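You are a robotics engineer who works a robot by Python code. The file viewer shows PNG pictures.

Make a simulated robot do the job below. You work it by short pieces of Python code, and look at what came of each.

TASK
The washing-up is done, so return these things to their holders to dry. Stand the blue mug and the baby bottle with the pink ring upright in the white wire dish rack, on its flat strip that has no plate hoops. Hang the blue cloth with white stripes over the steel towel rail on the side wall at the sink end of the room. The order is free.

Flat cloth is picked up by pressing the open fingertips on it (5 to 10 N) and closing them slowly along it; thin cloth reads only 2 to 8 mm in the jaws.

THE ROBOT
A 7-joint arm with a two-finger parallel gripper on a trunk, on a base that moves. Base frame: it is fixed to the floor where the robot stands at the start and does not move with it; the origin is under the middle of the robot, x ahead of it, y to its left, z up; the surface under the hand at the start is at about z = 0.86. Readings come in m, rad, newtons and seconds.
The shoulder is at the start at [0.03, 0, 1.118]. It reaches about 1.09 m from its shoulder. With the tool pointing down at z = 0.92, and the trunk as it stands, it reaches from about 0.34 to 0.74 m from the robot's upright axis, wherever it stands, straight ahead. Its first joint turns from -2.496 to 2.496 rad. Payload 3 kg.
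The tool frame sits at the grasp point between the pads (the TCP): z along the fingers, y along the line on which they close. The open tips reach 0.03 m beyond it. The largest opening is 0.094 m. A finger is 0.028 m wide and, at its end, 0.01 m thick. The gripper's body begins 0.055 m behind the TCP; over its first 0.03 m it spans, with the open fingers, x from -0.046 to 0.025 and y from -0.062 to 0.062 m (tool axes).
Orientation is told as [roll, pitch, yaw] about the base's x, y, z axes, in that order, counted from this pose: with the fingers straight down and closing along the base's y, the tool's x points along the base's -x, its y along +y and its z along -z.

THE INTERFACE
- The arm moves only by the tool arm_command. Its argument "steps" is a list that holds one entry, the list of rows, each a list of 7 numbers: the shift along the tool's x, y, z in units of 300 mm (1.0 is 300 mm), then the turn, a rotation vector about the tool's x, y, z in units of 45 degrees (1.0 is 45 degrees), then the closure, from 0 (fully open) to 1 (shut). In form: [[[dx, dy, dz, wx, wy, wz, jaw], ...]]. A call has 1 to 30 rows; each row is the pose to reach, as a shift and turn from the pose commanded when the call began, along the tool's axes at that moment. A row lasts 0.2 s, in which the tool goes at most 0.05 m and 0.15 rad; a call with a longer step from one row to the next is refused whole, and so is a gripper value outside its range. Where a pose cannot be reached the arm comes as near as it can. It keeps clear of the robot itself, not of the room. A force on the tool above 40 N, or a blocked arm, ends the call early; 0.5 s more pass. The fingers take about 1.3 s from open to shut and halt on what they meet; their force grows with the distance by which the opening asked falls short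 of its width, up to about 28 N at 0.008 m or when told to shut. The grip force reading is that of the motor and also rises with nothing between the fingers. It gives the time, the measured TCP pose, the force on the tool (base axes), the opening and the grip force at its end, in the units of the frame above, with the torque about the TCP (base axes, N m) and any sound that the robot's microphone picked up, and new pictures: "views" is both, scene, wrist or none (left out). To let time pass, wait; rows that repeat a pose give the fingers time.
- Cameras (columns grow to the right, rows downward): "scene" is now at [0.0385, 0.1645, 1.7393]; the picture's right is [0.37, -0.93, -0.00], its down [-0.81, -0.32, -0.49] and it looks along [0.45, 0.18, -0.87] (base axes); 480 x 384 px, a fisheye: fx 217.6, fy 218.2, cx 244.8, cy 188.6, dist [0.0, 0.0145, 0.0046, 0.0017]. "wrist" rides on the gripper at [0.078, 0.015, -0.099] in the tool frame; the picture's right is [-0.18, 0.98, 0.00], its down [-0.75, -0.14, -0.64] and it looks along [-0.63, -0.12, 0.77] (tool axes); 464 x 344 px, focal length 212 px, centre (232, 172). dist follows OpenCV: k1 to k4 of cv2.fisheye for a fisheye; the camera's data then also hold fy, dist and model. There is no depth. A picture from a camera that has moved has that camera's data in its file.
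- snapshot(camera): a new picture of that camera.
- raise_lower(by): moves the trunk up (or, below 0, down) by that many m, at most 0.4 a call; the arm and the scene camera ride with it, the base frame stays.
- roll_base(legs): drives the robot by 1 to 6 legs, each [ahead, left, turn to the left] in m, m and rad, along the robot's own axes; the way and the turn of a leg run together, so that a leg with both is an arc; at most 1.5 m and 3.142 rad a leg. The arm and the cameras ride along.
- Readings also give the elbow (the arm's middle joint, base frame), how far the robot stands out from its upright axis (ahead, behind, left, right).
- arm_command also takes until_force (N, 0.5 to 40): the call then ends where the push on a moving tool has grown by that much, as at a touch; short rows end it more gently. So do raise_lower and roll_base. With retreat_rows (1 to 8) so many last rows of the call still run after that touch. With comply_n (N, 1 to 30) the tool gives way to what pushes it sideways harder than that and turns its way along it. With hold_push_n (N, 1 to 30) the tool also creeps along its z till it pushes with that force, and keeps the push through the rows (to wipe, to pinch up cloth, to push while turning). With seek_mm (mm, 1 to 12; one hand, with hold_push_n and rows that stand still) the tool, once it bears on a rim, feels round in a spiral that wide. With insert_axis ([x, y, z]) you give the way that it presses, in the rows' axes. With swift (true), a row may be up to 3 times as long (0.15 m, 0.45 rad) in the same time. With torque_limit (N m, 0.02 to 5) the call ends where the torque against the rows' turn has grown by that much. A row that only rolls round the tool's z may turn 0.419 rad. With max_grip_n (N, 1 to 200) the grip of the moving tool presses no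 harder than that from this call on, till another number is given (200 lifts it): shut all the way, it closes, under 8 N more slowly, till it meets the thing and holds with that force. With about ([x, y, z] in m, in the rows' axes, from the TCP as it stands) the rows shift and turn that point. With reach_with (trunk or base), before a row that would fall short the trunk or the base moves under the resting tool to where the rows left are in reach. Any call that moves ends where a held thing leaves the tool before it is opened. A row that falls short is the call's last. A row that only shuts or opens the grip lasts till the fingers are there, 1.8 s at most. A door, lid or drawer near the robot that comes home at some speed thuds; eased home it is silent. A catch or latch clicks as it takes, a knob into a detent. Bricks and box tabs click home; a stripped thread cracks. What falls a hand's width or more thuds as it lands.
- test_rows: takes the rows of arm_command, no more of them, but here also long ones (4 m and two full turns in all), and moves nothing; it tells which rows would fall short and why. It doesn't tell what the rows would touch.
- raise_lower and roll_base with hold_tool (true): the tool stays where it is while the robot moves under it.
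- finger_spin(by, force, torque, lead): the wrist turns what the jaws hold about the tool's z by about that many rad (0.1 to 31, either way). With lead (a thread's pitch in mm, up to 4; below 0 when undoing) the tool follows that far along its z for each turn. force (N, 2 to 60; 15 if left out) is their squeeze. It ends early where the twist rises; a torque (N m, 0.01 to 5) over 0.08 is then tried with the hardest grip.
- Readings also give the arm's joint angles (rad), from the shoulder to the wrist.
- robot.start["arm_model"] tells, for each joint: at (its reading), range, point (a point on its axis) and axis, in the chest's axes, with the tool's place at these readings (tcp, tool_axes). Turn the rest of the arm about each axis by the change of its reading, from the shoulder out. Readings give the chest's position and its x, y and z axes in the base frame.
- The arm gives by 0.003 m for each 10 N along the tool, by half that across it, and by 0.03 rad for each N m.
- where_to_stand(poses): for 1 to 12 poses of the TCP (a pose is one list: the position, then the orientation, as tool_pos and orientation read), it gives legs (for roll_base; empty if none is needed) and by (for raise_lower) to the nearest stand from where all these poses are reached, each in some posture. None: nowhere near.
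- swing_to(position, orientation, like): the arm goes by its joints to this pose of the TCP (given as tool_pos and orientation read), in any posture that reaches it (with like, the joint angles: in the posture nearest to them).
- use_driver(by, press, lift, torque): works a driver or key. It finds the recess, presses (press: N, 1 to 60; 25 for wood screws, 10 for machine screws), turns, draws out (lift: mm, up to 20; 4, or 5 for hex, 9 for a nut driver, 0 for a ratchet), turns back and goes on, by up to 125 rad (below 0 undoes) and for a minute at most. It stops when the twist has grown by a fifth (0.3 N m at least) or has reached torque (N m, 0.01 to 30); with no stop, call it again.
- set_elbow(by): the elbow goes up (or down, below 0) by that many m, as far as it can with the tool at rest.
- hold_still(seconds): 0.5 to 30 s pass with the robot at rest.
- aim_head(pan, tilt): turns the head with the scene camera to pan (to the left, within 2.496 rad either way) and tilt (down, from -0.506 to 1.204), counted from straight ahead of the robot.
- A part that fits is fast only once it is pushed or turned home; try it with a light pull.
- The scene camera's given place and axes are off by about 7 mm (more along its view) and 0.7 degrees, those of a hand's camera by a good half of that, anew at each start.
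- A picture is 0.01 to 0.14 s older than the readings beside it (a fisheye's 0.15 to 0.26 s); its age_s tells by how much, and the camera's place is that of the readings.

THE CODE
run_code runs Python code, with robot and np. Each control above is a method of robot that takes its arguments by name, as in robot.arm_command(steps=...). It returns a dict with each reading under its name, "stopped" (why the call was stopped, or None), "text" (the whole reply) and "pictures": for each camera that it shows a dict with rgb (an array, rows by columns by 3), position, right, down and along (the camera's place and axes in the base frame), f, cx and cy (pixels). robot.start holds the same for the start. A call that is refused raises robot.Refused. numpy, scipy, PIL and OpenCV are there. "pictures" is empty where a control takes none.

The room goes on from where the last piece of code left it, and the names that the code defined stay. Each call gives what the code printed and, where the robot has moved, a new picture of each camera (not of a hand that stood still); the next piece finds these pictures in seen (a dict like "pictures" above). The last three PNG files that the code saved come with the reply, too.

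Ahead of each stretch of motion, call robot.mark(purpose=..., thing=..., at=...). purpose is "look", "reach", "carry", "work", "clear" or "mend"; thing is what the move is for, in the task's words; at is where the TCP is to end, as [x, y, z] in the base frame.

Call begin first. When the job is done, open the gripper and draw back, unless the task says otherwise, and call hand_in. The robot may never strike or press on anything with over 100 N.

Request:
begin()

```text
The code runs in /workdir/runs/start0.
t: 0.0
tool_pos: [0.4592, -0.2439, 1.1489]
orientation: [0.002, 0.002, 0.0]
wrist_force: [0.3, 1.0, 0.0]
ft_torque: [0.01, 0.01, 0.0]
width: 0.0938
finger_force: 0.0
joint angles: [0.522, 0.178, -0.003, 0.424, 0.007, 0.302, -0.524]
elbow: [0.3131, -0.1593, 1.5507]
trunk travel left (down, up): [-0.21, 0.18]
robot x, y, heading: [0.0008, -0.0045, -0.001]
stands out: [0.524, 0.284, 0.256, 0.307]
chest position: [0.0024, -0.0009, 1.2025]
chest axes: [[1.0, 0.0, -0.002], [0.0, 1.0, 0.0009], [0.002, -0.0009, 1.0]]
head pan, tilt: [0.382, 1.058]
at 0 s; pictures: scene, wrist
```

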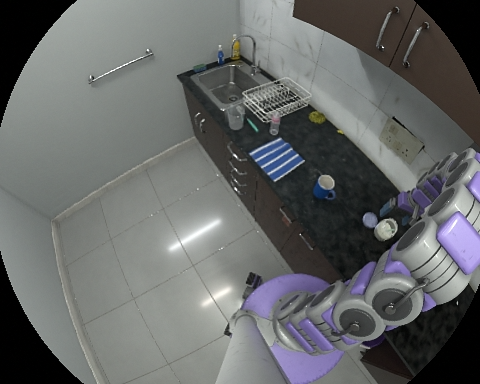

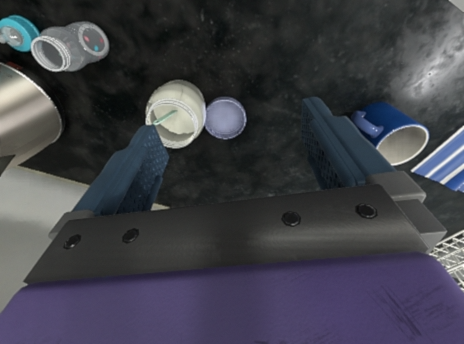

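```python
from PIL import Image
import cv2
s=robot.start
for k,v in s.items():
    if k not in('pictures',): print(k,':',v)
for c,p in s['pictures'].items():
    print(c,{k:v for k,v in p.items() if k!='rgb'})
def save(p,name,box=None,sc=3):
    im=Image.fromarray(np.asarray(p['rgb']).astype(np.uint8))
    if box: im=im.crop(box)
    im=im.resize((int(im.width*sc),int(im.height*sc)),Image.BICUBIC)
    im.save(name)
save(s['pictures']['scene'],'a.png',None,3)
save(s['pictures']['scene'],'b.png',(200,60,360,220),7)
print([m for m in dir(robot) if not m.startswith('_')])
```

```text
stopped : None
text : t: 0.0
tool_pos: [0.4592, -0.2439, 1.1489]
orientation: [0.002, 0.002, 0.0]
wrist_force: [0.3, 1.0, 0.0]
ft_torque: [0.01, 0.01, 0.0]
width: 0.0938
finger_force: 0.0
joint angles: [0.522, 0.178, -0.003, 0.424, 0.007, 0.302, -0.524]
elbow: [0.3131, -0.1593, 1.5507]
trunk travel left (down, up): [-0.21, 0.18]
robot x, y, heading: [0.0008, -0.0045, -0.001]
stands out: [0.524, 0.284, 0.256, 0.307]
chest position: [0.0024, -0.0009, 1.2025]
chest axes: [[1.0, 0.0, -0.002], [0.0, 1.0, 0.0009], [0.002, -0.0009, 1.0]]
head pan, tilt: [0.382, 1.058]
t : 0.0
tool_pos : [0.4592, -0.2439, 1.1489]
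orientation : [0.002, 0.002, 0.0]
wrist_force : [0.3, 1.0, 0.0]
ft_torque : [0.01, 0.01, 0.0]
width : 0.0938
finger_force : 0.0
joint angles : [0.522, 0.178, -0.003, 0.424, 0.007, 0.302, -0.524]
elbow : [0.3131, -0.1593, 1.5507]
trunk travel left (down, up) : [-0.21, 0.18]
robot x, y, heading : [0.0008, -0.0045, -0.001]
stands out : [0.524, 0.284, 0.256, 0.307]
chest position : [0.0024, -0.0009, 1.2025]
chest axes : [[1.0, 0.0, -0.002], [0.0, 1.0, 0.0009], [0.002, -0.0009, 1.0]]
head pan, tilt : [0.382, 1.058]
arm_model : {'at': [0.52133, 0.1775, -0.00314, 0.42499, 0.0075, 0.30281, -0.52273], 'range': [[-2.46091, 2.46091], [-0.41888, 0.64577], [-0.62832, 0.62832], [-0.29671, 0.64577], [-2.86234, 2.86234], [-0.68068, 0.68068], [-3.00197, 3.00197]], 'point': [[0.0277, 0.001, -0.0841], [0.0583, -0.0166, 0.132], [0.1182, -0.0507, 0.2497], [0.3125, -0.161, 0.3449], [0.3593, -0.1878, 0.3032], [0.4526, -0.2415, 0.1449], [0.4528, -0.2415, 0.0849]], 'axis': [[0.002, -0.0009, -1.0], [1.4939, 2.6016, 0.0006], [1.4963, -0.859, -1.0116], [1.981, 3.475, -0.0205], [0.6851, -0.3942, -0.6126], [1.4977, 2.5994, 0.0024], [0.0032, -0.0009, -1.0]], 'slides': [False, False, False, False, False, False, False], 'tcp': [0.4532, -0.2417, -0.0501], 'tool_axes': [[-1.0, 0.0, -0.0032], [0.0, 1.0, -0.0009], [0.0032, -0.0009, -1.0]]}
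scene {'position': array([0.0385, 0.1645, 1.7393]), 'right': array([ 0.3725, -0.928 , -0.0016]), 'down': array([-0.8092, -0.3239, -0.4902]), 'along': array([ 0.4544,  0.1839, -0.8716]), 'f': 217.6, 'cx': 244.8, 'cy': 188.6, 'fy': 218.2, 'dist': array([0.    , 0.0145, 0.0046, 0.0017]), 'model': 'fisheye', 'age_s': 0.205}
wrist {'position': array([ 0.3815, -0.2284,  1.249 ]), 'right': array([0.1848, 0.9828, 0.0018]), 'down': array([ 0.7536, -0.1429,  0.6415]), 'along': array([ 0.6307, -0.1173, -0.7671]), 'f': 211.5, 'cx': 232.0, 'cy': 172.0, 'age_s': 0.048}
['Refused', 'start']
at 0 s; pictures: a.png, b.png
```

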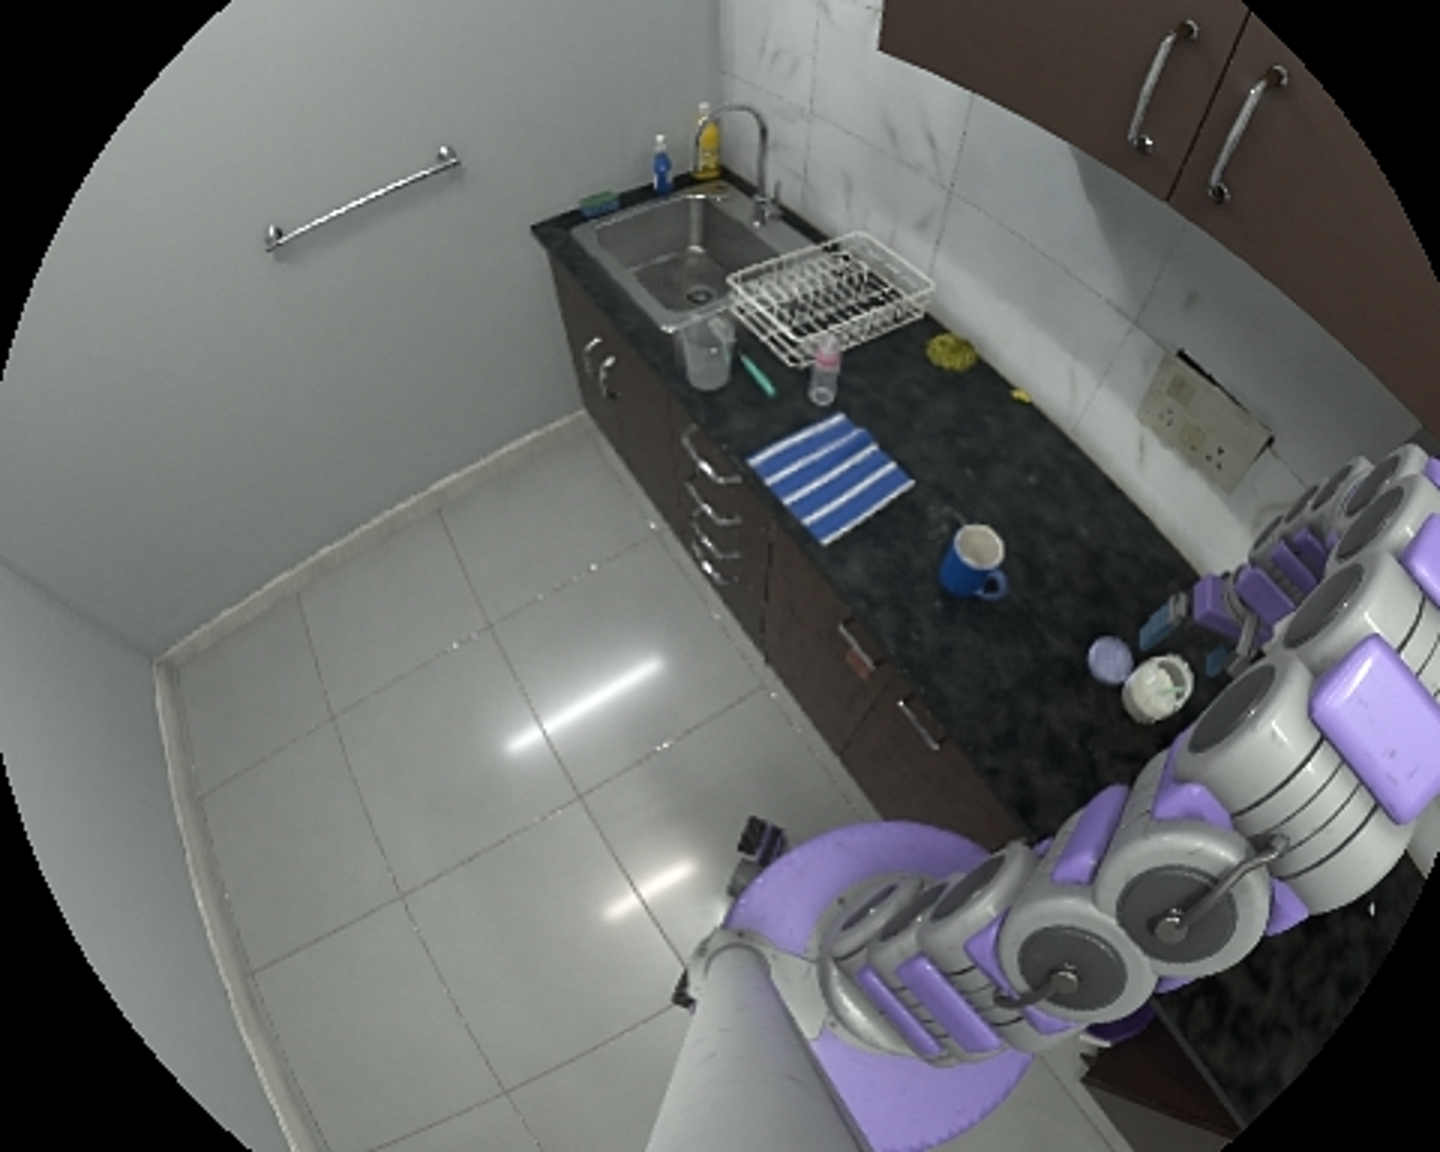

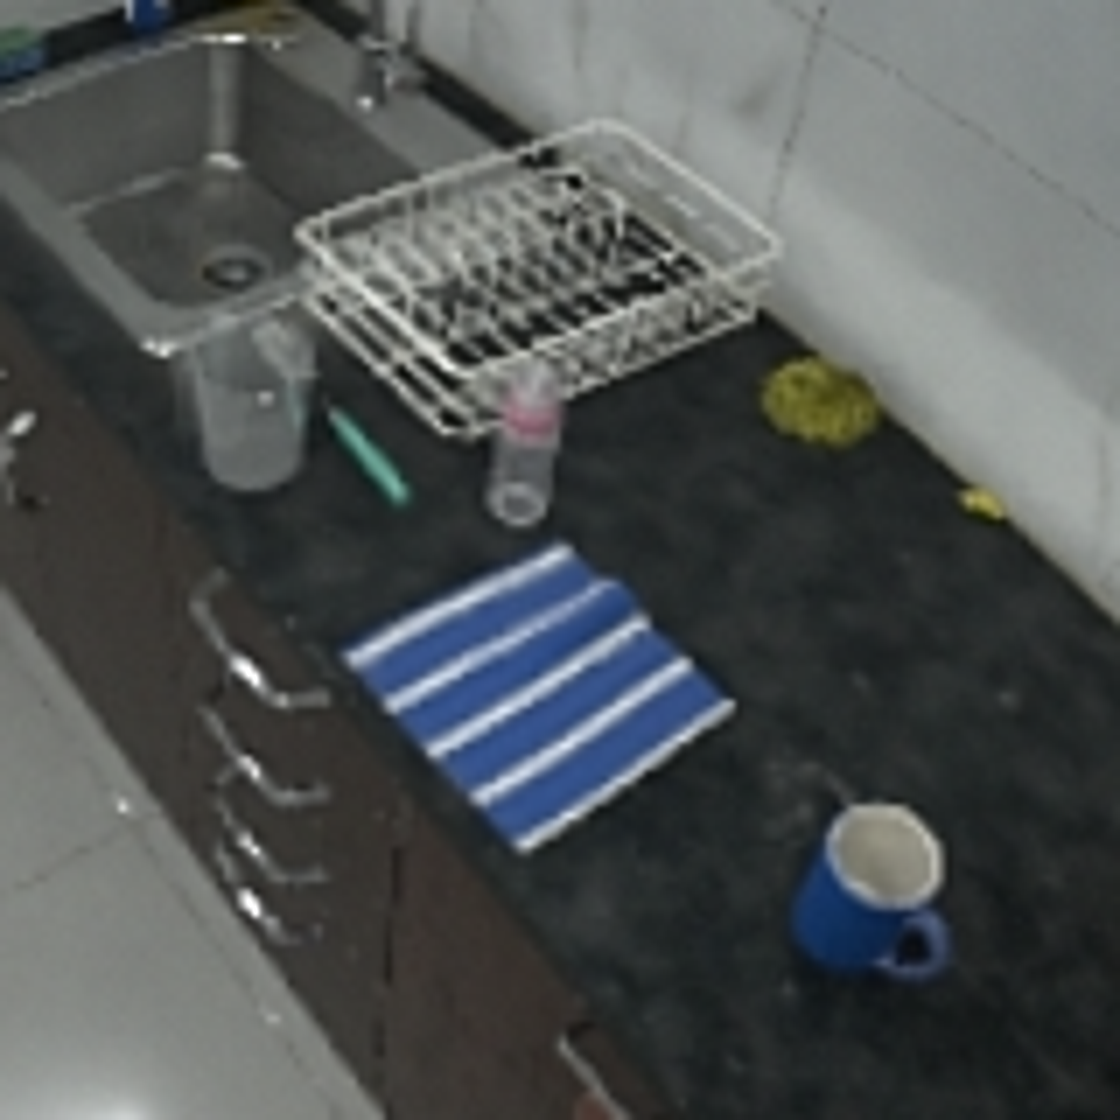

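```python
from scipy.spatial.transform import Rotation as Rot
from PIL import ImageDraw
np.set_printoptions(precision=4,suppress=True)
def camR(p):
    M=np.array([p['right'],p['down'],p['along']],float).T
    U,_,V=np.linalg.svd(M); return U@V
def ray(p,u,v):
    x=(u-p['cx'])/p['f']; y=(v-p['cy'])/p.get('fy',p['f'])
    if p.get('model')=='fisheye':
        td=np.hypot(x,y); t=td; k=p['dist']
        for _ in range(20):
            f=t*(1+k[0]*t**2+k[1]*t**4+k[2]*t**6+k[3]*t**8)-td
            t-=f/(1+3*k[0]*t**2+5*k[1]*t**4+7*k[2]*t**6+9*k[3]*t**8)
        d=np.array([np.sin(t)*x/max(td,1e-9),np.sin(t)*y/max(td,1e-9),np.cos(t)])
    else:
        d=np.array([x,y,1.]); d/=np.linalg.norm(d)
    return camR(p)@d
def proj(p,P):
    P=np.asarray(P,float); c=(P-p['position'])@camR(p)
    if p.get('model')=='fisheye':
        r=np.hypot(c[...,0],c[...,1]); t=np.arctan2(r,c[...,2]); k=p['dist']
        td=t*(1+k[0]*t**2+k[1]*t**4+k[2]*t**6+k[3]*t**8)
        x=td*c[...,0]/np.maximum(r,1e-9); y=td*c[...,1]/np.maximum(r,1e-9)
    else:
        z=np.maximum(c[...,2],1e-6); x=c[...,0]/z; y=c[...,1]/z
    return np.stack([p['cx']+p['f']*x,p['cy']+p.get('fy',p['f'])*y],-1)
def hit(p,u,v,z=0.86,ax=2):
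    d=ray(p,u,v); o=np.array(p['position']); return o+d*(z-o[ax])/d[ax]
def tri(obs):
    A=np.zeros((3,3));b=np.zeros(3)
    for p,u,v in obs:
        d=ray(p,u,v);M=np.eye(3)-np.outer(d,d);A+=M;b+=M@p['position']
    X=np.linalg.solve(A,b)
    return X,[np.round(proj(p,X)-[u,v],1) for p,u,v in obs]
def ortho(p,name,x0,x1,y0,y1,z=0.86,res=0.001,grid=0.1):
    xs=np.arange(x1,x0,-res); ys=np.arange(y1,y0,-res)
    X,Y=np.meshgrid(xs,ys,indexing='ij')
    uv=proj(p,np.stack([X,Y,np.full_like(X,z)],-1)).astype(np.float32)
    im=cv2.remap(np.asarray(p['rgb']).astype(np.uint8),uv[...,0],uv[...,1],cv2.INTER_CUBIC)
    im=Image.fromarray(im);d=ImageDraw.Draw(im,'RGBA')
    for x in np.arange(np.ceil(x0/grid)*grid,x1,grid):
        r=(x1-x)/res; d.line([0,r,im.width,r],fill=(255,255,0,70)); d.text((2,r),'x%.2f'%x,fill=(255,255,0,255))
    for y in np.arange(np.ceil(y0/grid)*grid,y1,grid):
        c=(y1-y)/res; d.line([c,0,c,im.height],fill=(255,255,0,70)); d.text((c+2,2),'y%.2f'%y,fill=(255,255,0,255))
    im.save(name)
def avg(cam,n=6):
    ps=[robot.snapshot(camera=cam)['pictures'][cam] for _ in range(n)]
    p=dict(ps[-1]); p['rgb']=np.mean([np.asarray(q['rgb'],float) for q in ps],0).round().astype(np.uint8); return p
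S0=avg('scene');W0=avg('wrist')
ortho(S0,'a.png',0.2,1.1,-0.5,1.6,0.86,0.0015)
ortho(S0,'b.png',-1.2,1.0,-0.5,1.9,0.0,0.0025,0.2)
save(W0,'c.png',None,3)
for n,(u,v) in dict(c1=(343,655),c2=(565,542),c3=(737,707),c4=(523,853),bot=(518,500),r1=(452,437),r2=(765,312)).items():
    print(n,hit(S0,200+u/7-.5,60+v/7-.5))
```

```text
c1 [0.6984 0.4104 0.86  ]
c2 [0.8726 0.2901 0.86  ]
c3 [0.7663 0.1241 0.86  ]
c4 [0.5854 0.2349 0.86  ]
bot [0.9022 0.3384 0.86  ]
r1 [0.9518 0.4114 0.86  ]
r2 [1.2451 0.196  0.86  ]
at 0 s; pictures: a.png, b.png, c.png
```

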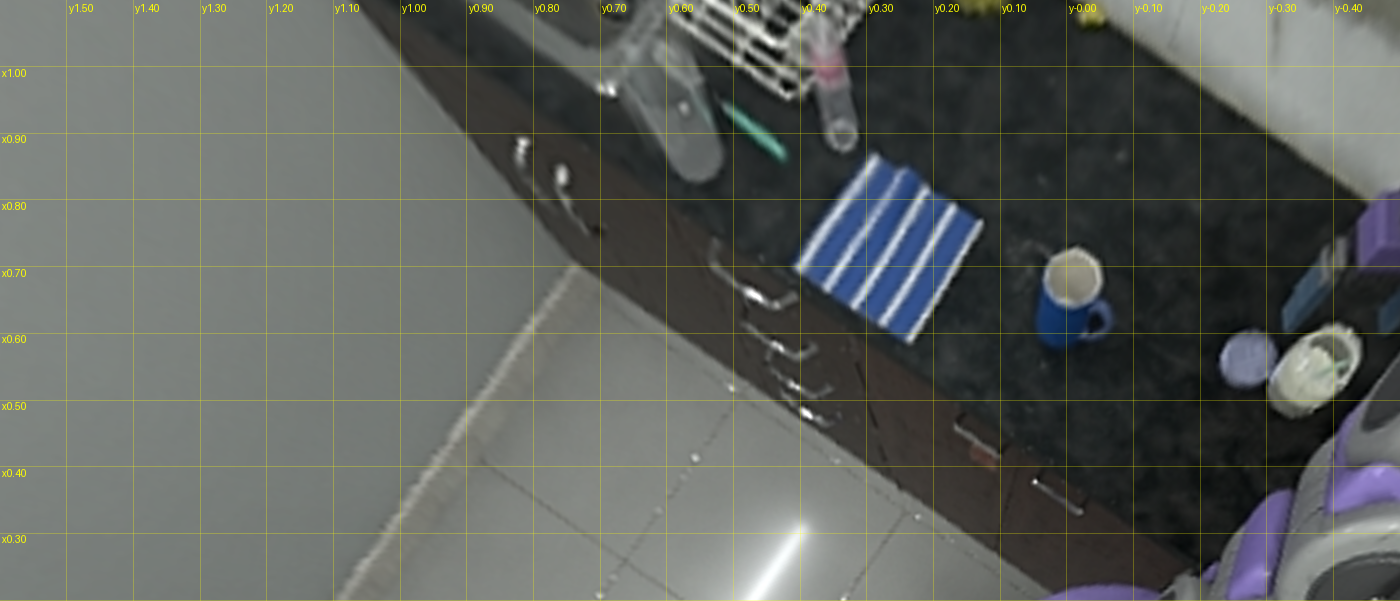

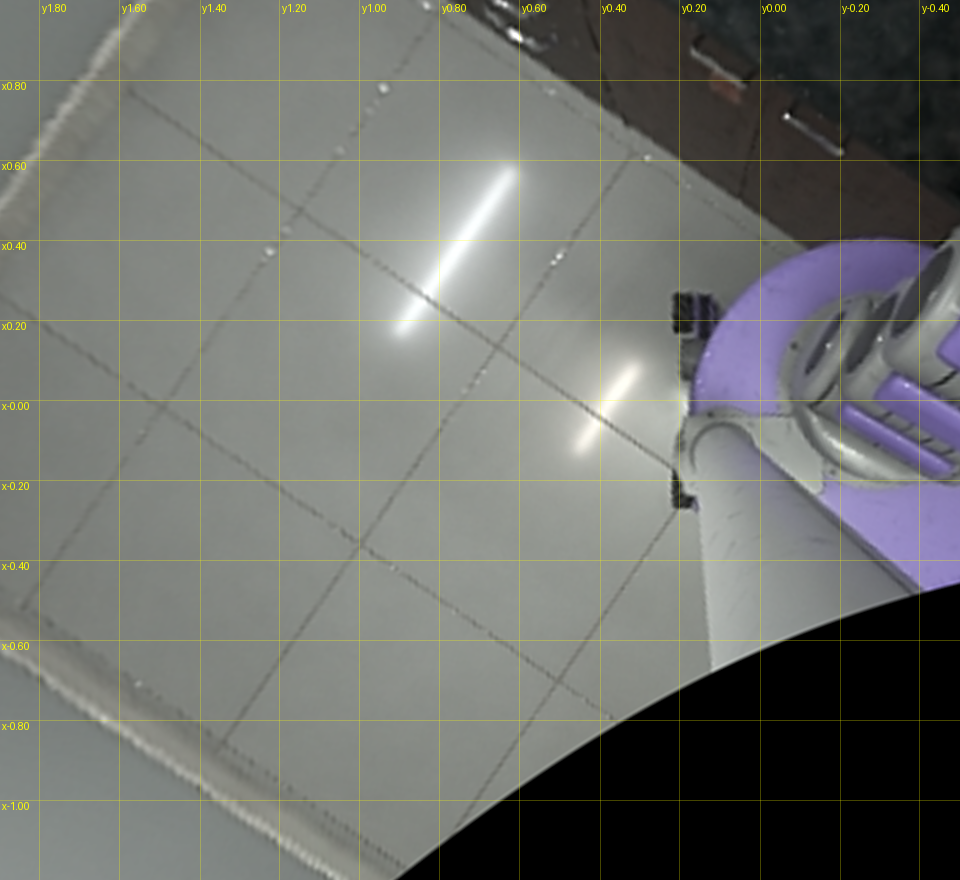

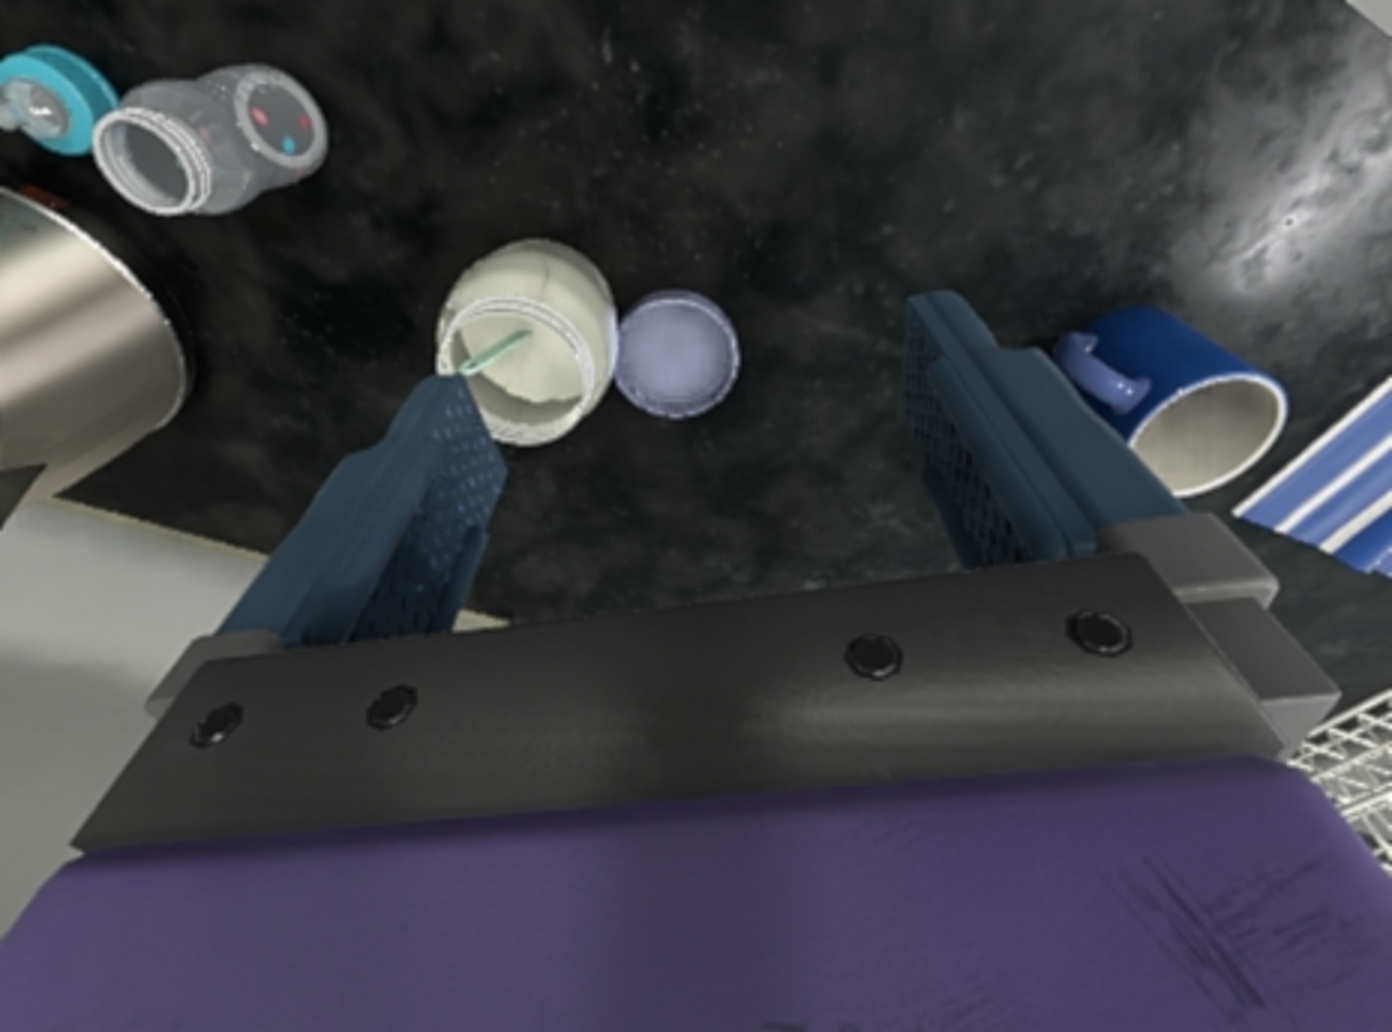

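```python
TH=np.radians(-35.0)
RW=Rot.from_euler('z',TH).as_matrix()   # room(u,v,z)->base
def B(p): return np.asarray(p,float)@RW.T
def Q(p): return np.asarray(p,float)@RW
def orthoR(p,name,u0,u1,v0,v1,z=0.86,res=0.001,grid=0.1):
    xs=np.arange(u1,u0,-res); ys=np.arange(v1,v0,-res)
    X,Y=np.meshgrid(xs,ys,indexing='ij')
    uv=proj(p,B(np.stack([X,Y,np.full_like(X,z)],-1))).astype(np.float32)
    im=cv2.remap(np.asarray(p['rgb']).astype(np.uint8),uv[...,0],uv[...,1],cv2.INTER_CUBIC)
    im=Image.fromarray(im);d=ImageDraw.Draw(im,'RGBA')
    for x in np.arange(np.ceil(u0/grid)*grid,u1,grid):
        r=(u1-x)/res; d.line([0,r,im.width,r],fill=(255,255,0,60)); d.text((2,r),'u%.2f'%x,fill=(255,255,0,255))
    for y in np.arange(np.ceil(v0/grid)*grid,v1,grid):
        c=(v1-y)/res; d.line([c,0,c,im.height],fill=(255,255,0,60)); d.text((c+2,2),'v%.2f'%y,fill=(255,255,0,255))
    im.save(name)
orthoR(S0,'a.png',0.1,1.2,-0.2,1.8,0.86,0.0015)
orthoR(S0,'b.png',-1.7,0.7,-0.5,2.1,0.0,0.0025,0.2)
save(S0,'c.png',(305,168,345,208),24)
X,e=tri([(S0,200+737/7-.5,60+707/7-.5),(W0,1234/3-.5,514/3-.5)]);print(X,Q(X),e)
X,e=tri([(S0,1110/3-.5,660/3-.5),(W0,677/3-.5,355/3-.5)]);print(X,Q(X),e)
X,e=tri([(S0,200+885/7-.5,60+856/7-.5),(W0,1203/3-.5,436/3-.5)]);print(X,Q(X),e)
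```

```text
[0.7642 0.1239 0.8681] [0.5549 0.5398 0.8681] [array([ 0.3, -0.6]), array([ 0. , -1.5])]
[ 0.5688 -0.2767  0.8469] [0.6247 0.0996 0.8469] [array([-0. ,  0.2]), array([0.2, 0.4])]
[0.6165 0.0094 0.9531] [0.4996 0.3613 0.9531] [array([ 0.2, -0.4]), array([-0.1, -1.3])]
at 0 s; pictures: a.png, b.png, c.png
```

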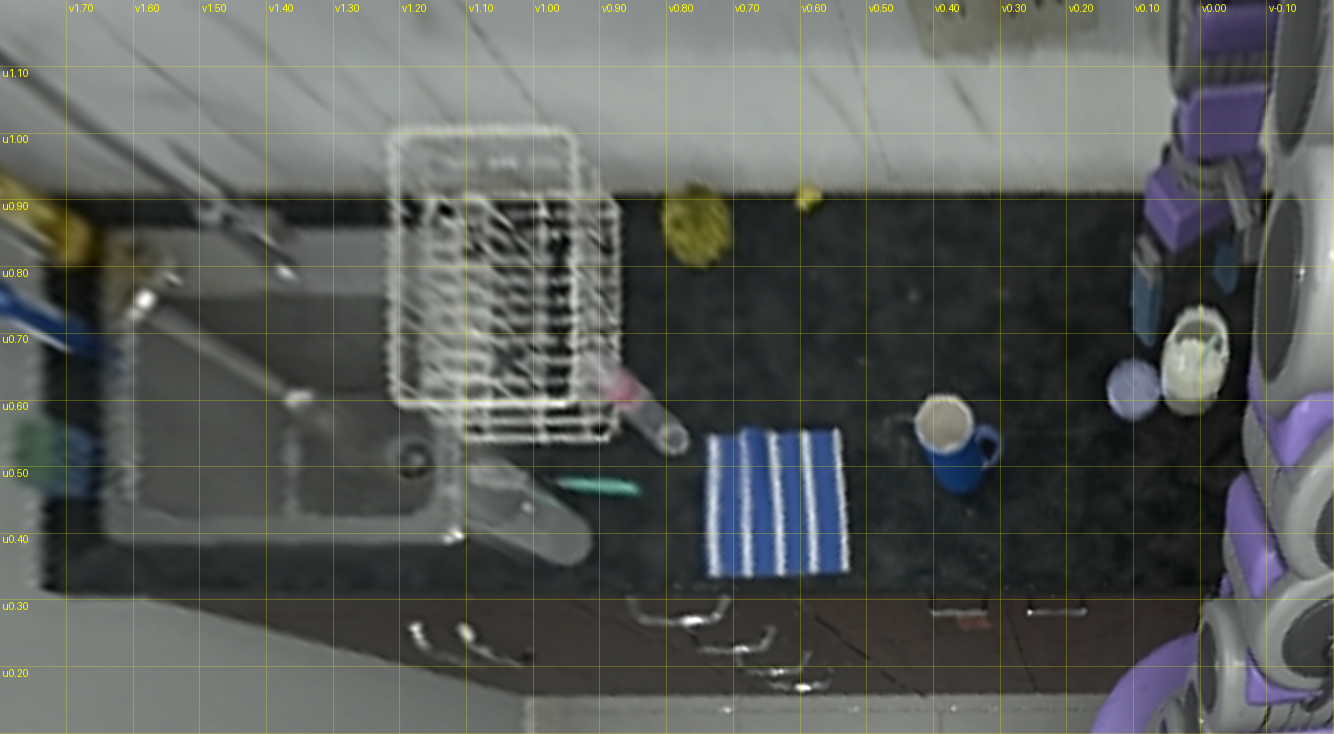

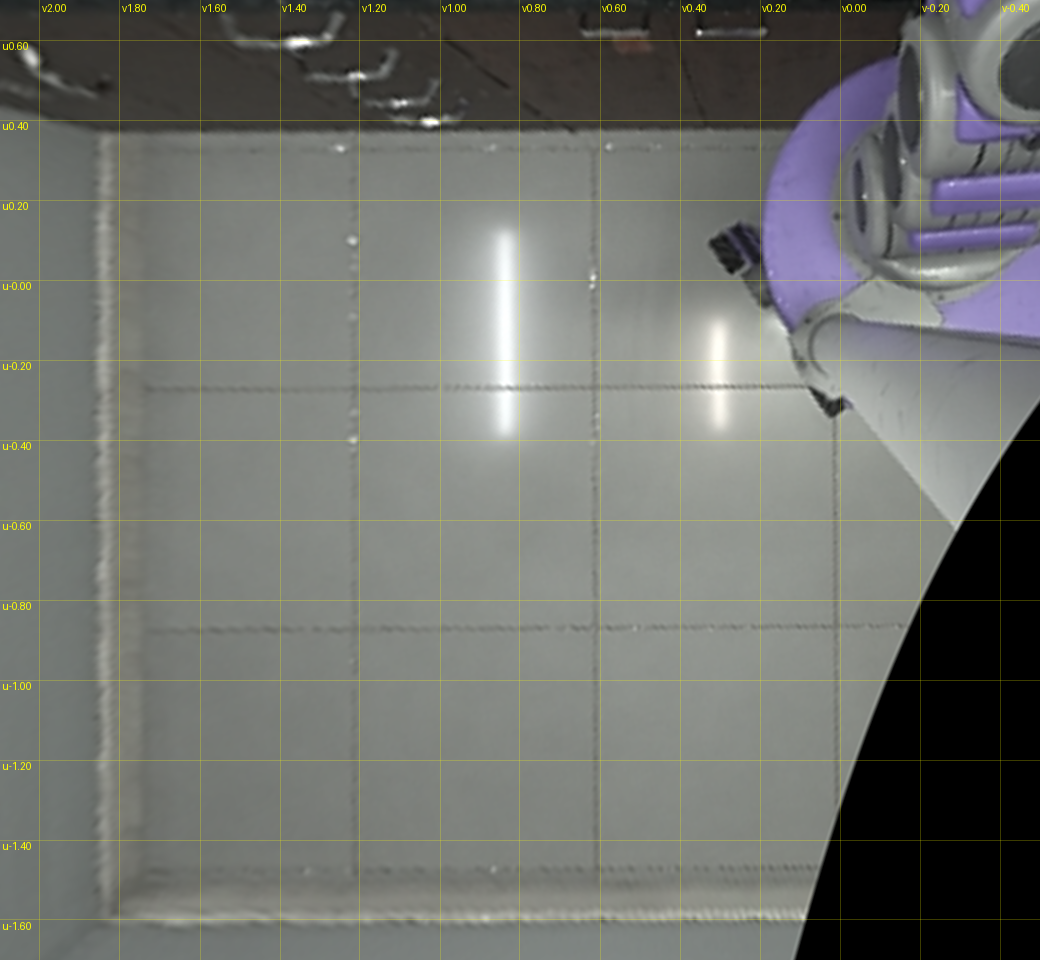

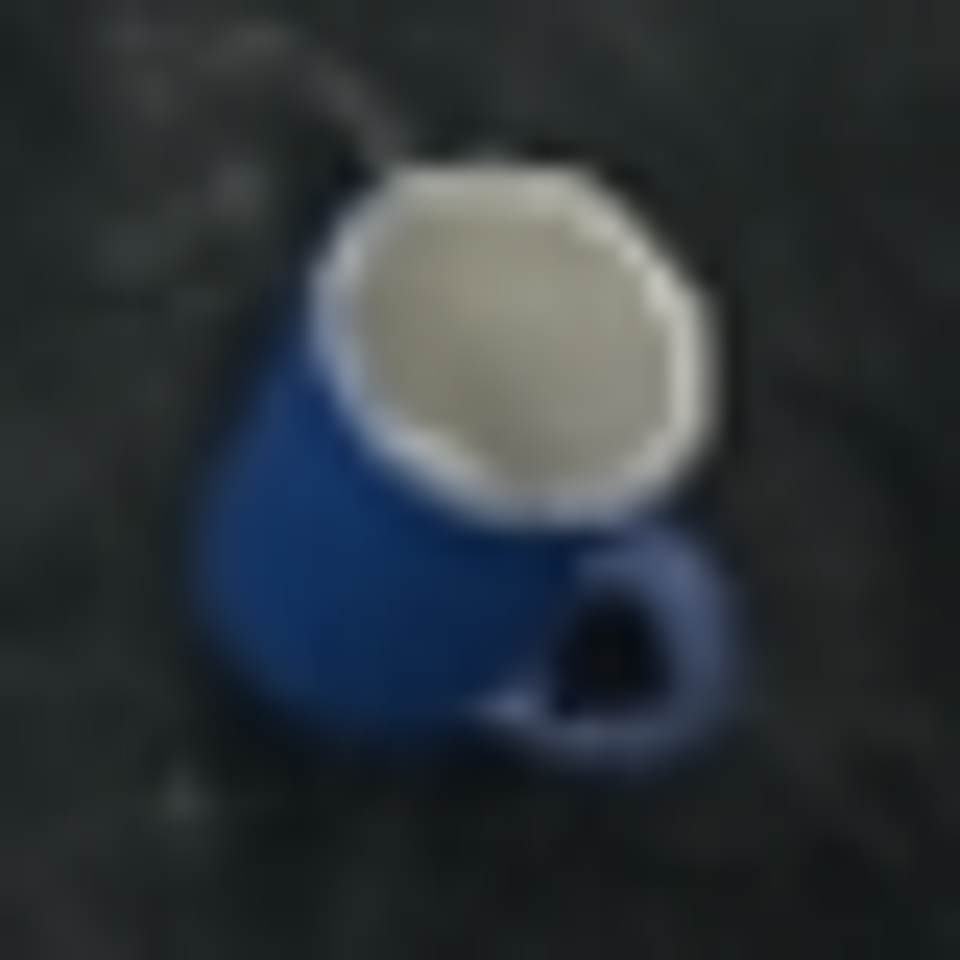

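```python
def hitR(p,u,v,val,ax=2):
    d=Q(ray(p,u,v)); o=Q(p['position']); return o+d*(val-o[ax])/d[ax]
for uu in (0.55,0.58,0.61):
    print('cab',hitR(S0,293,16,uu,0),hitR(S0,1168/3,199/3,uu,0),hitR(S0,1420/3,425/3,uu,0),'handle',hitR(S0,1135/3,140/3,uu-0.03,0))
for vv in (1.73,1.66):
    print('rail',hitR(S0,274/3-.5,234/3-.5,vv,1),hitR(S0,447/3-.5,155/3-.5,vv,1),hitR(S0,268/3-.5,247/3-.5,vv,1),hitR(S0,459/3-.5,161/3-.5,vv,1))
for z in (0.95,0.96,0.97):
    print('racktop',[hitR(S0,200+u/7-.5,60+v/7-.5,z) for u,v in ((295,230),(605,120),(785,247),(458,378))])
def pose(uvz,yawR=0,pitch=0): return [*map(float,B(uvz)),0,pitch,float(TH+yawR)]
r=robot.where_to_stand(poses=[pose((0.5,0.36,0.95)),pose((0.72,0.92,0.96)),pose((0.72,0.92,1.12)),pose((0.44,0.63,0.89))]);print(r)
save(S0,'a.png',(235,70,320,145),14)
save(S0,'b.png',(80,35,165,95),14)
```

```text
cab [0.55   0.7737 1.5103] [0.55   0.3685 1.5127] [0.55   0.0707 1.5053] handle [0.52   0.4087 1.5557]
cab [0.58   0.8039 1.499 ] [0.58   0.3788 1.5016] [0.58   0.0665 1.4939] handle [0.55   0.4217 1.5462]
cab [0.61   0.8341 1.4878] [0.61   0.3892 1.4905] [0.61   0.0623 1.4824] handle [0.58   0.4346 1.5368]
rail [-0.2852  1.73    1.1488] [0.1564 1.73   1.1454] [-0.3117  1.73    1.1267] [0.18   1.73   1.1185]
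rail [-0.2753  1.66    1.1751] [0.1467 1.66   1.1718] [-0.3006  1.66    1.1539] [0.1692 1.66   1.1462]
racktop [array([0.5274, 1.0985, 0.95  ]), array([0.8893, 1.106 , 0.95  ]), array([0.8957, 0.8627, 0.95  ]), array([0.5262, 0.8611, 0.95  ])]
racktop [array([0.52  , 1.0866, 0.96  ]), array([0.8772, 1.0939, 0.96  ]), array([0.8835, 0.8538, 0.96  ]), array([0.5188, 0.8522, 0.96  ])]
racktop [array([0.5125, 1.0747, 0.97  ]), array([0.8652, 1.0819, 0.97  ]), array([0.8714, 0.8448, 0.97  ]), array([0.5113, 0.8433, 0.97  ])]
{'stopped': None, 'text': 'legs: [[0.45, 0.6, 0.0]]\nby: 0.0', 'legs': [[0.45, 0.6, 0.0]], 'by': 0.0, 'pictures': {}}
at 0 s; pictures: scene, wrist, a.png, b.png
```

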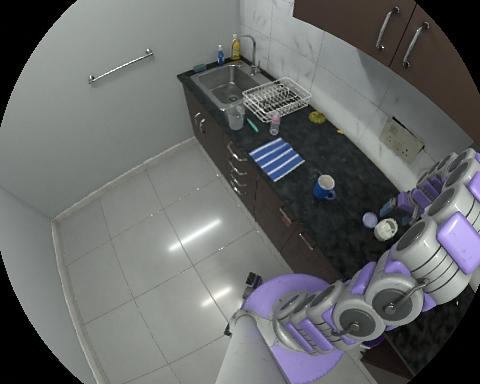

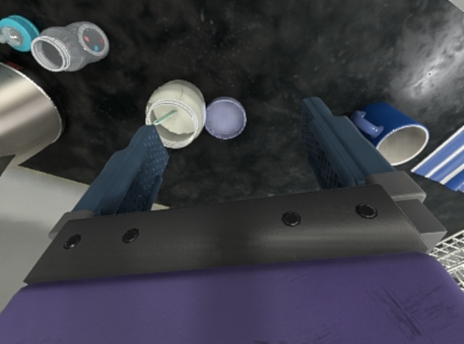

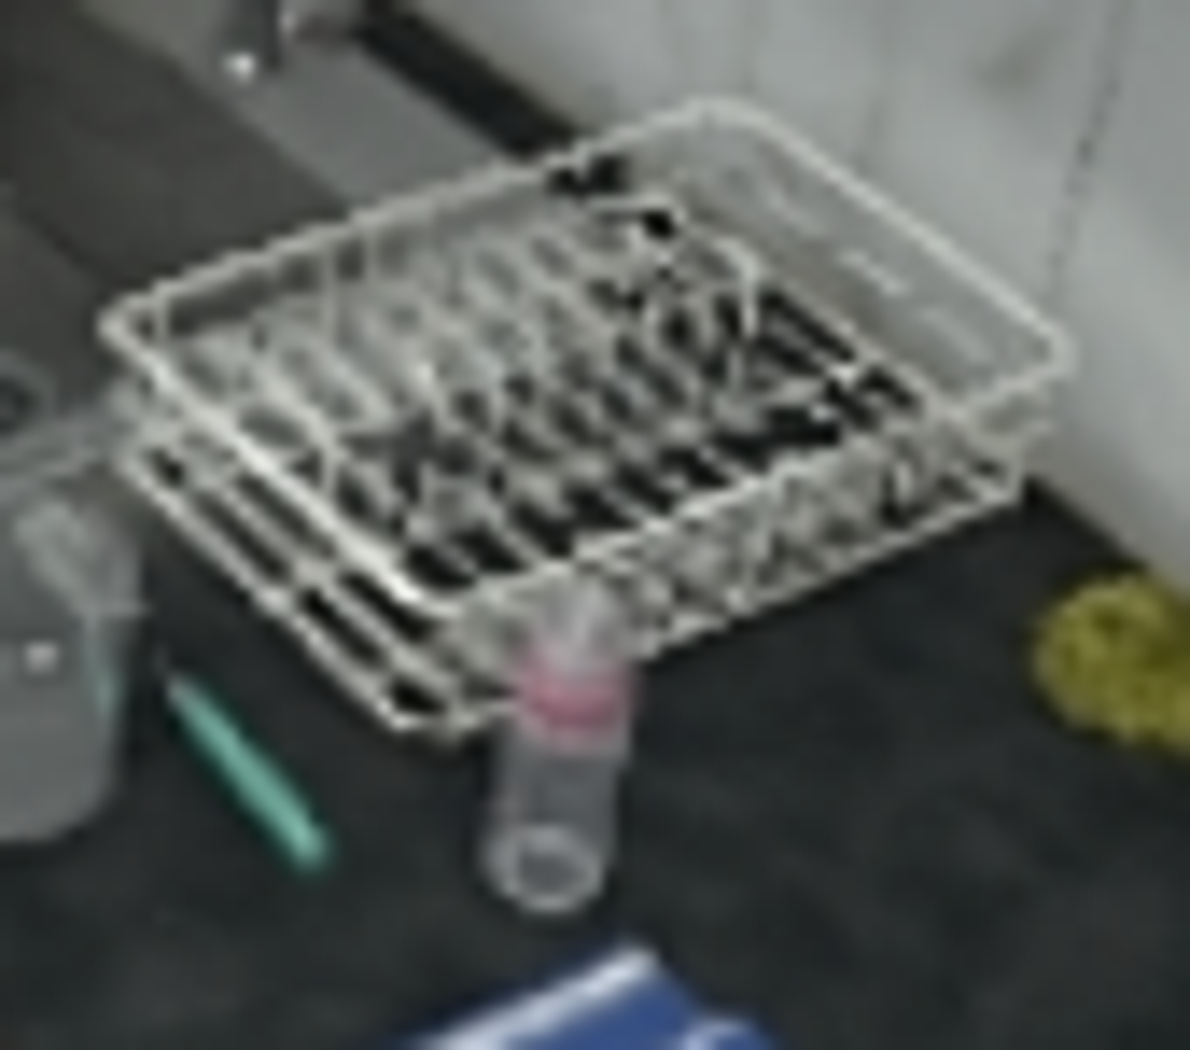

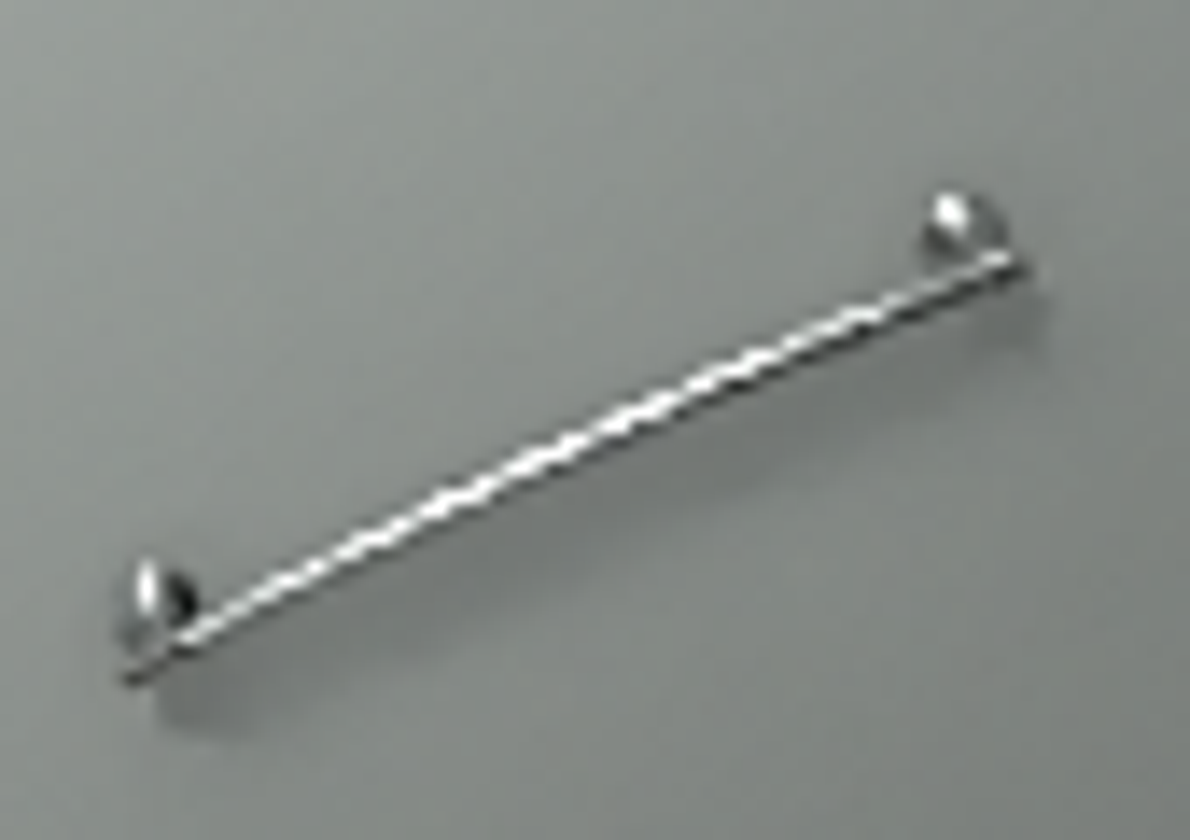

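```python
R0=np.diag([-1.,1,-1])
def Rtool(o): return Rot.from_euler('xyz',o).as_matrix()@R0
def RR(yaw=0,pitch=0,roll=0):  # degrees, room frame; pitch<0 => fingers lean outwards (ahead)
    return RW@Rot.from_euler('xyz',[roll,pitch,yaw],degrees=True).as_matrix()@R0
st=dict(robot.start)
cmd={'p':np.array(st['tool_pos']),'R':Rtool(st['orientation']),'j':0.0}
def row(p,R,j,p0=None,Rr=None):
    p0=cmd['p'] if p0 is None else p0; Rr=cmd['R'] if Rr is None else Rr
    return [*map(float,Rr.T@(p-p0)/0.3),*map(float,Rot.from_matrix(Rr.T@R).as_rotvec()/(np.pi/4)),float(j)]
for pit in (0,-15):
  for z in (0.96,1.10):
    Rr=Rtool([0,np.radians(pit),0])
    r=robot.test_rows(steps=[[row(np.array([x,0,z]),Rr,0) for x in (0.70,0.72,0.74,0.76,0.78,0.80)]]);print(pit,z,r['text'])
print('hoop foot',hitR(S0,235+750/14-.5,70+330/14-.5,0.875),hitR(S0,235+1015/14-.5,70+490/14-.5,0.875),hitR(S0,235+410/14-.5,70+725/14-.5,0.875))
def overlay(p,name,lines,box=None,sc=3,col=(255,0,0)):
    im=Image.fromarray(np.asarray(p['rgb']).astype(np.uint8))
    if box is None: box=(0,0,im.width,im.height)
    im=im.crop(box); im=im.resize((int(im.width*sc),int(im.height*sc)),Image.BICUBIC); d=ImageDraw.Draw(im)
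    for L in lines:
        uv=(proj(p,np.atleast_2d(L))+.5-np.array(box[:2]))*sc
        if len(uv)==1: d.ellipse([*(uv[0]-3),*(uv[0]+3)],outline=col)
        else: d.line([tuple(q) for q in uv],fill=col)
    im.save(name)
def circ(u,v,z,r): 
    a=np.linspace(0,2*np.pi,49); return B(np.stack([u+r*np.cos(a),v+r*np.sin(a),z+0*a],-1))
L=[circ(.4996,.3613,.953,.039),circ(.4996,.3613,.86,.039),B([[.4996,.322,.935],[.4996,.292,.93],[.4996,.292,.885],[.4996,.322,.88]])]
overlay(S0,'a.png',L,(305,168,345,208),20)
overlay(W0,'b.png',L,(335,85,445,185),9)
```

```text
0 0.96 would fall short: row 5, 6 (row 5: the arm can't take that pose from this posture; short by 0.016 m and 0.0 rad; no clear posture reaches the last pose from here; it does with the base 0.1 m ahead and 0.0 to the left; it does with the tool turned by [0.192, -0.192, 0.0] rad about the base axes; with reach_with the robot looks for a place from which the rows are in reach)
0 1.1 would fall short: row 5, 6 (row 5: the arm can't take that pose from this posture; short by 0.021 m and 0.0 rad; no clear posture reaches the last pose from here; it does with the base 0.1 m ahead and 0.0 to the left; it does with the tool turned by [0.192, -0.192, 0.0] rad about the base axes; with reach_with the robot looks for a place from which the rows are in reach)
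-15 0.96 every row is in reach
-15 1.1 every row is in reach
hoop foot [0.8478 1.0215 0.875 ] [0.8765 0.8647 0.875 ] [0.5352 0.8758 0.875 ]
at 0 s; pictures: scene, wrist, a.png, b.png
```

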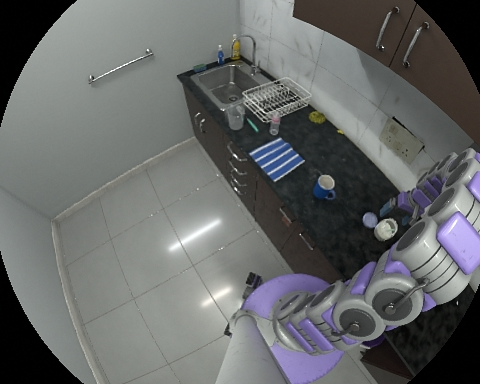

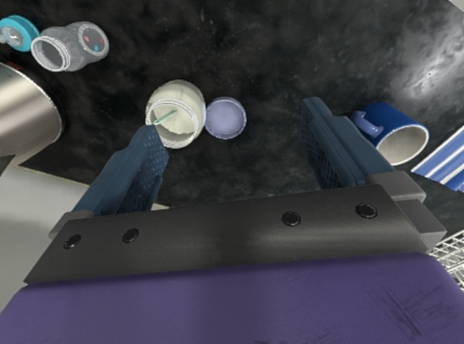

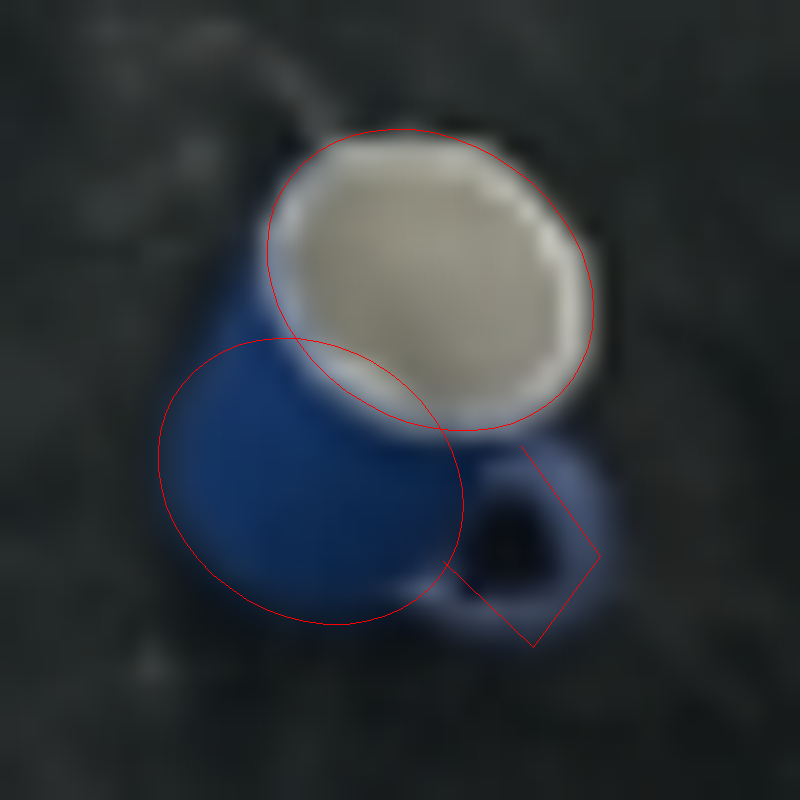

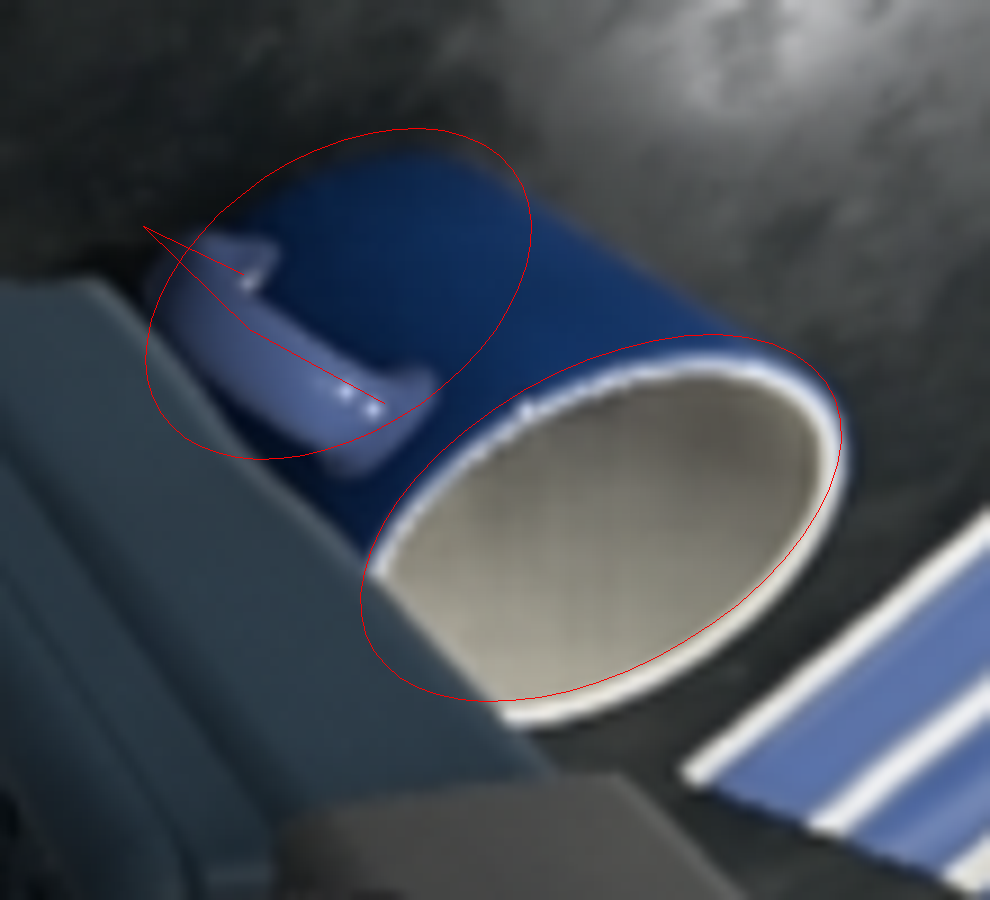

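```python
from scipy.spatial.transform import Slerp
def show(r):
    print('t',r.get('t'),'stopped',r['stopped'],'| room tcp',Q(r['tool_pos']),'ori',r['orientation'],'F',r['wrist_force'],'T',r['ft_torque'],'w',r['width'],'gf',r['finger_force'])
    print('   joints',r['joint angles'],'elbow',Q(r['elbow']),'base',Q([*r['robot x, y, heading'][:2],0])[:2],np.degrees(r['robot x, y, heading'][2]-TH).round(1), 'chest z',r['chest position'][2])
    known=set(robot.start.keys())
    for k in r:
        if k not in known: print('   ',k,':',r[k])
def sync(r):
    global st
    st=r; cmd['p']=np.array(r['tool_pos']); cmd['R']=Rtool(r['orientation'])
def plan(wps,R=None,j=None,vmax=0.045,wmax=0.13,blend=0.05,rspan=(0,1),jspan=(0,1)):
    P=[cmd['p']]+[B(w) for w in wps]; R=cmd['R'] if R is None else R; j=cmd['j'] if j is None else j
    pts=[P[0]]
    for i in range(1,len(P)-1):
        a,b,c=P[i-1],P[i],P[i+1]; la,lc=np.linalg.norm(a-b),np.linalg.norm(c-b)
        a2=b+(a-b)/la*min(blend,la*(0.5 if i>1 else 1)); c2=b+(c-b)/lc*min(blend,lc*(0.5 if i<len(P)-2 else 1))
        pts+=[(1-t)**2*a2+2*t*(1-t)*b+t*t*c2 for t in np.linspace(0,1,15)]
    pts.append(P[-1]); pts=np.array(pts)
    s=np.r_[0,np.cumsum(np.linalg.norm(np.diff(pts,axis=0),axis=1)+1e-9)]; L=s[-1]
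    ang=Rot.from_matrix(cmd['R'].T@R).magnitude(); sl=Slerp([0,1],Rot.from_matrix([cmd['R'],R]))
    for n in range(2,31):
        k=np.arange(n)+.5; w=np.minimum(1,np.minimum(k,n-k)/2.0); f=np.cumsum(w)/w.sum()
        if w.max()/w.sum()*L<=vmax and w.max()/w.sum()*ang/(rspan[1]-rspan[0])<=wmax: break
    out=[]
    for x in f:
        p=np.array([np.interp(x*L,s,pts[:,i]) for i in range(3)])
        fr=np.clip((x-rspan[0])/(rspan[1]-rspan[0]),0,1); fj=np.clip((x-jspan[0])/(jspan[1]-jspan[0]),0,1)
        out.append((p,sl(fr).as_matrix(),float(np.clip(cmd['j']+(j-cmd['j'])*fj,0,1))))
    return out
def run(pl,**kw):
    global st
    r=robot.arm_command(steps=[[row(*x) for x in pl]],**kw); st=r
    cmd['j']=pl[-1][2]
    if r['stopped'] or 'hold_push_n' in kw or 'comply_n' in kw or np.linalg.norm(pl[-1][0]-r['tool_pos'])>0.004: sync(r)
    else: cmd['p'],cmd['R']=pl[-1][0],pl[-1][1]
    show(r); return r
def test(pl): print(robot.test_rows(steps=[[row(*x) for x in pl]])['text'])
def mark(purpose,thing,at): robot.mark(purpose=purpose,thing=thing,at=[float(x) for x in B(at)])
pl=plan([(0.502,0.361,1.10),(0.502,0.361,1.015)],RR(55),blend=0.09)
test(pl)
mark('reach','blue mug',(0.502,0.361,0.94))
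r=run(pl)
W1=avg('wrist',4)
overlay(W1,'a.png',L,None,3)
```

```text
every row is in reach
t 3.2 stopped None | room tcp [0.5001 0.3594 1.0147] ori [0.001, 0.001, 0.351] F [0.5, 0.1, 0.0] T [0.01, 0.04, 0.0] w 0.0938 gf 0.0
   joints [0.112, 0.328, -0.117, 0.325, 0.169, 0.284, -0.379] elbow [0.3666 0.2728 1.4194] base [ 0.0032 -0.0032] 34.9 chest z 1.2025
    joints allow a turn about the tool's z of : [3.316, -2.618]
at 3 s; pictures: scene, wrist, a.png
```

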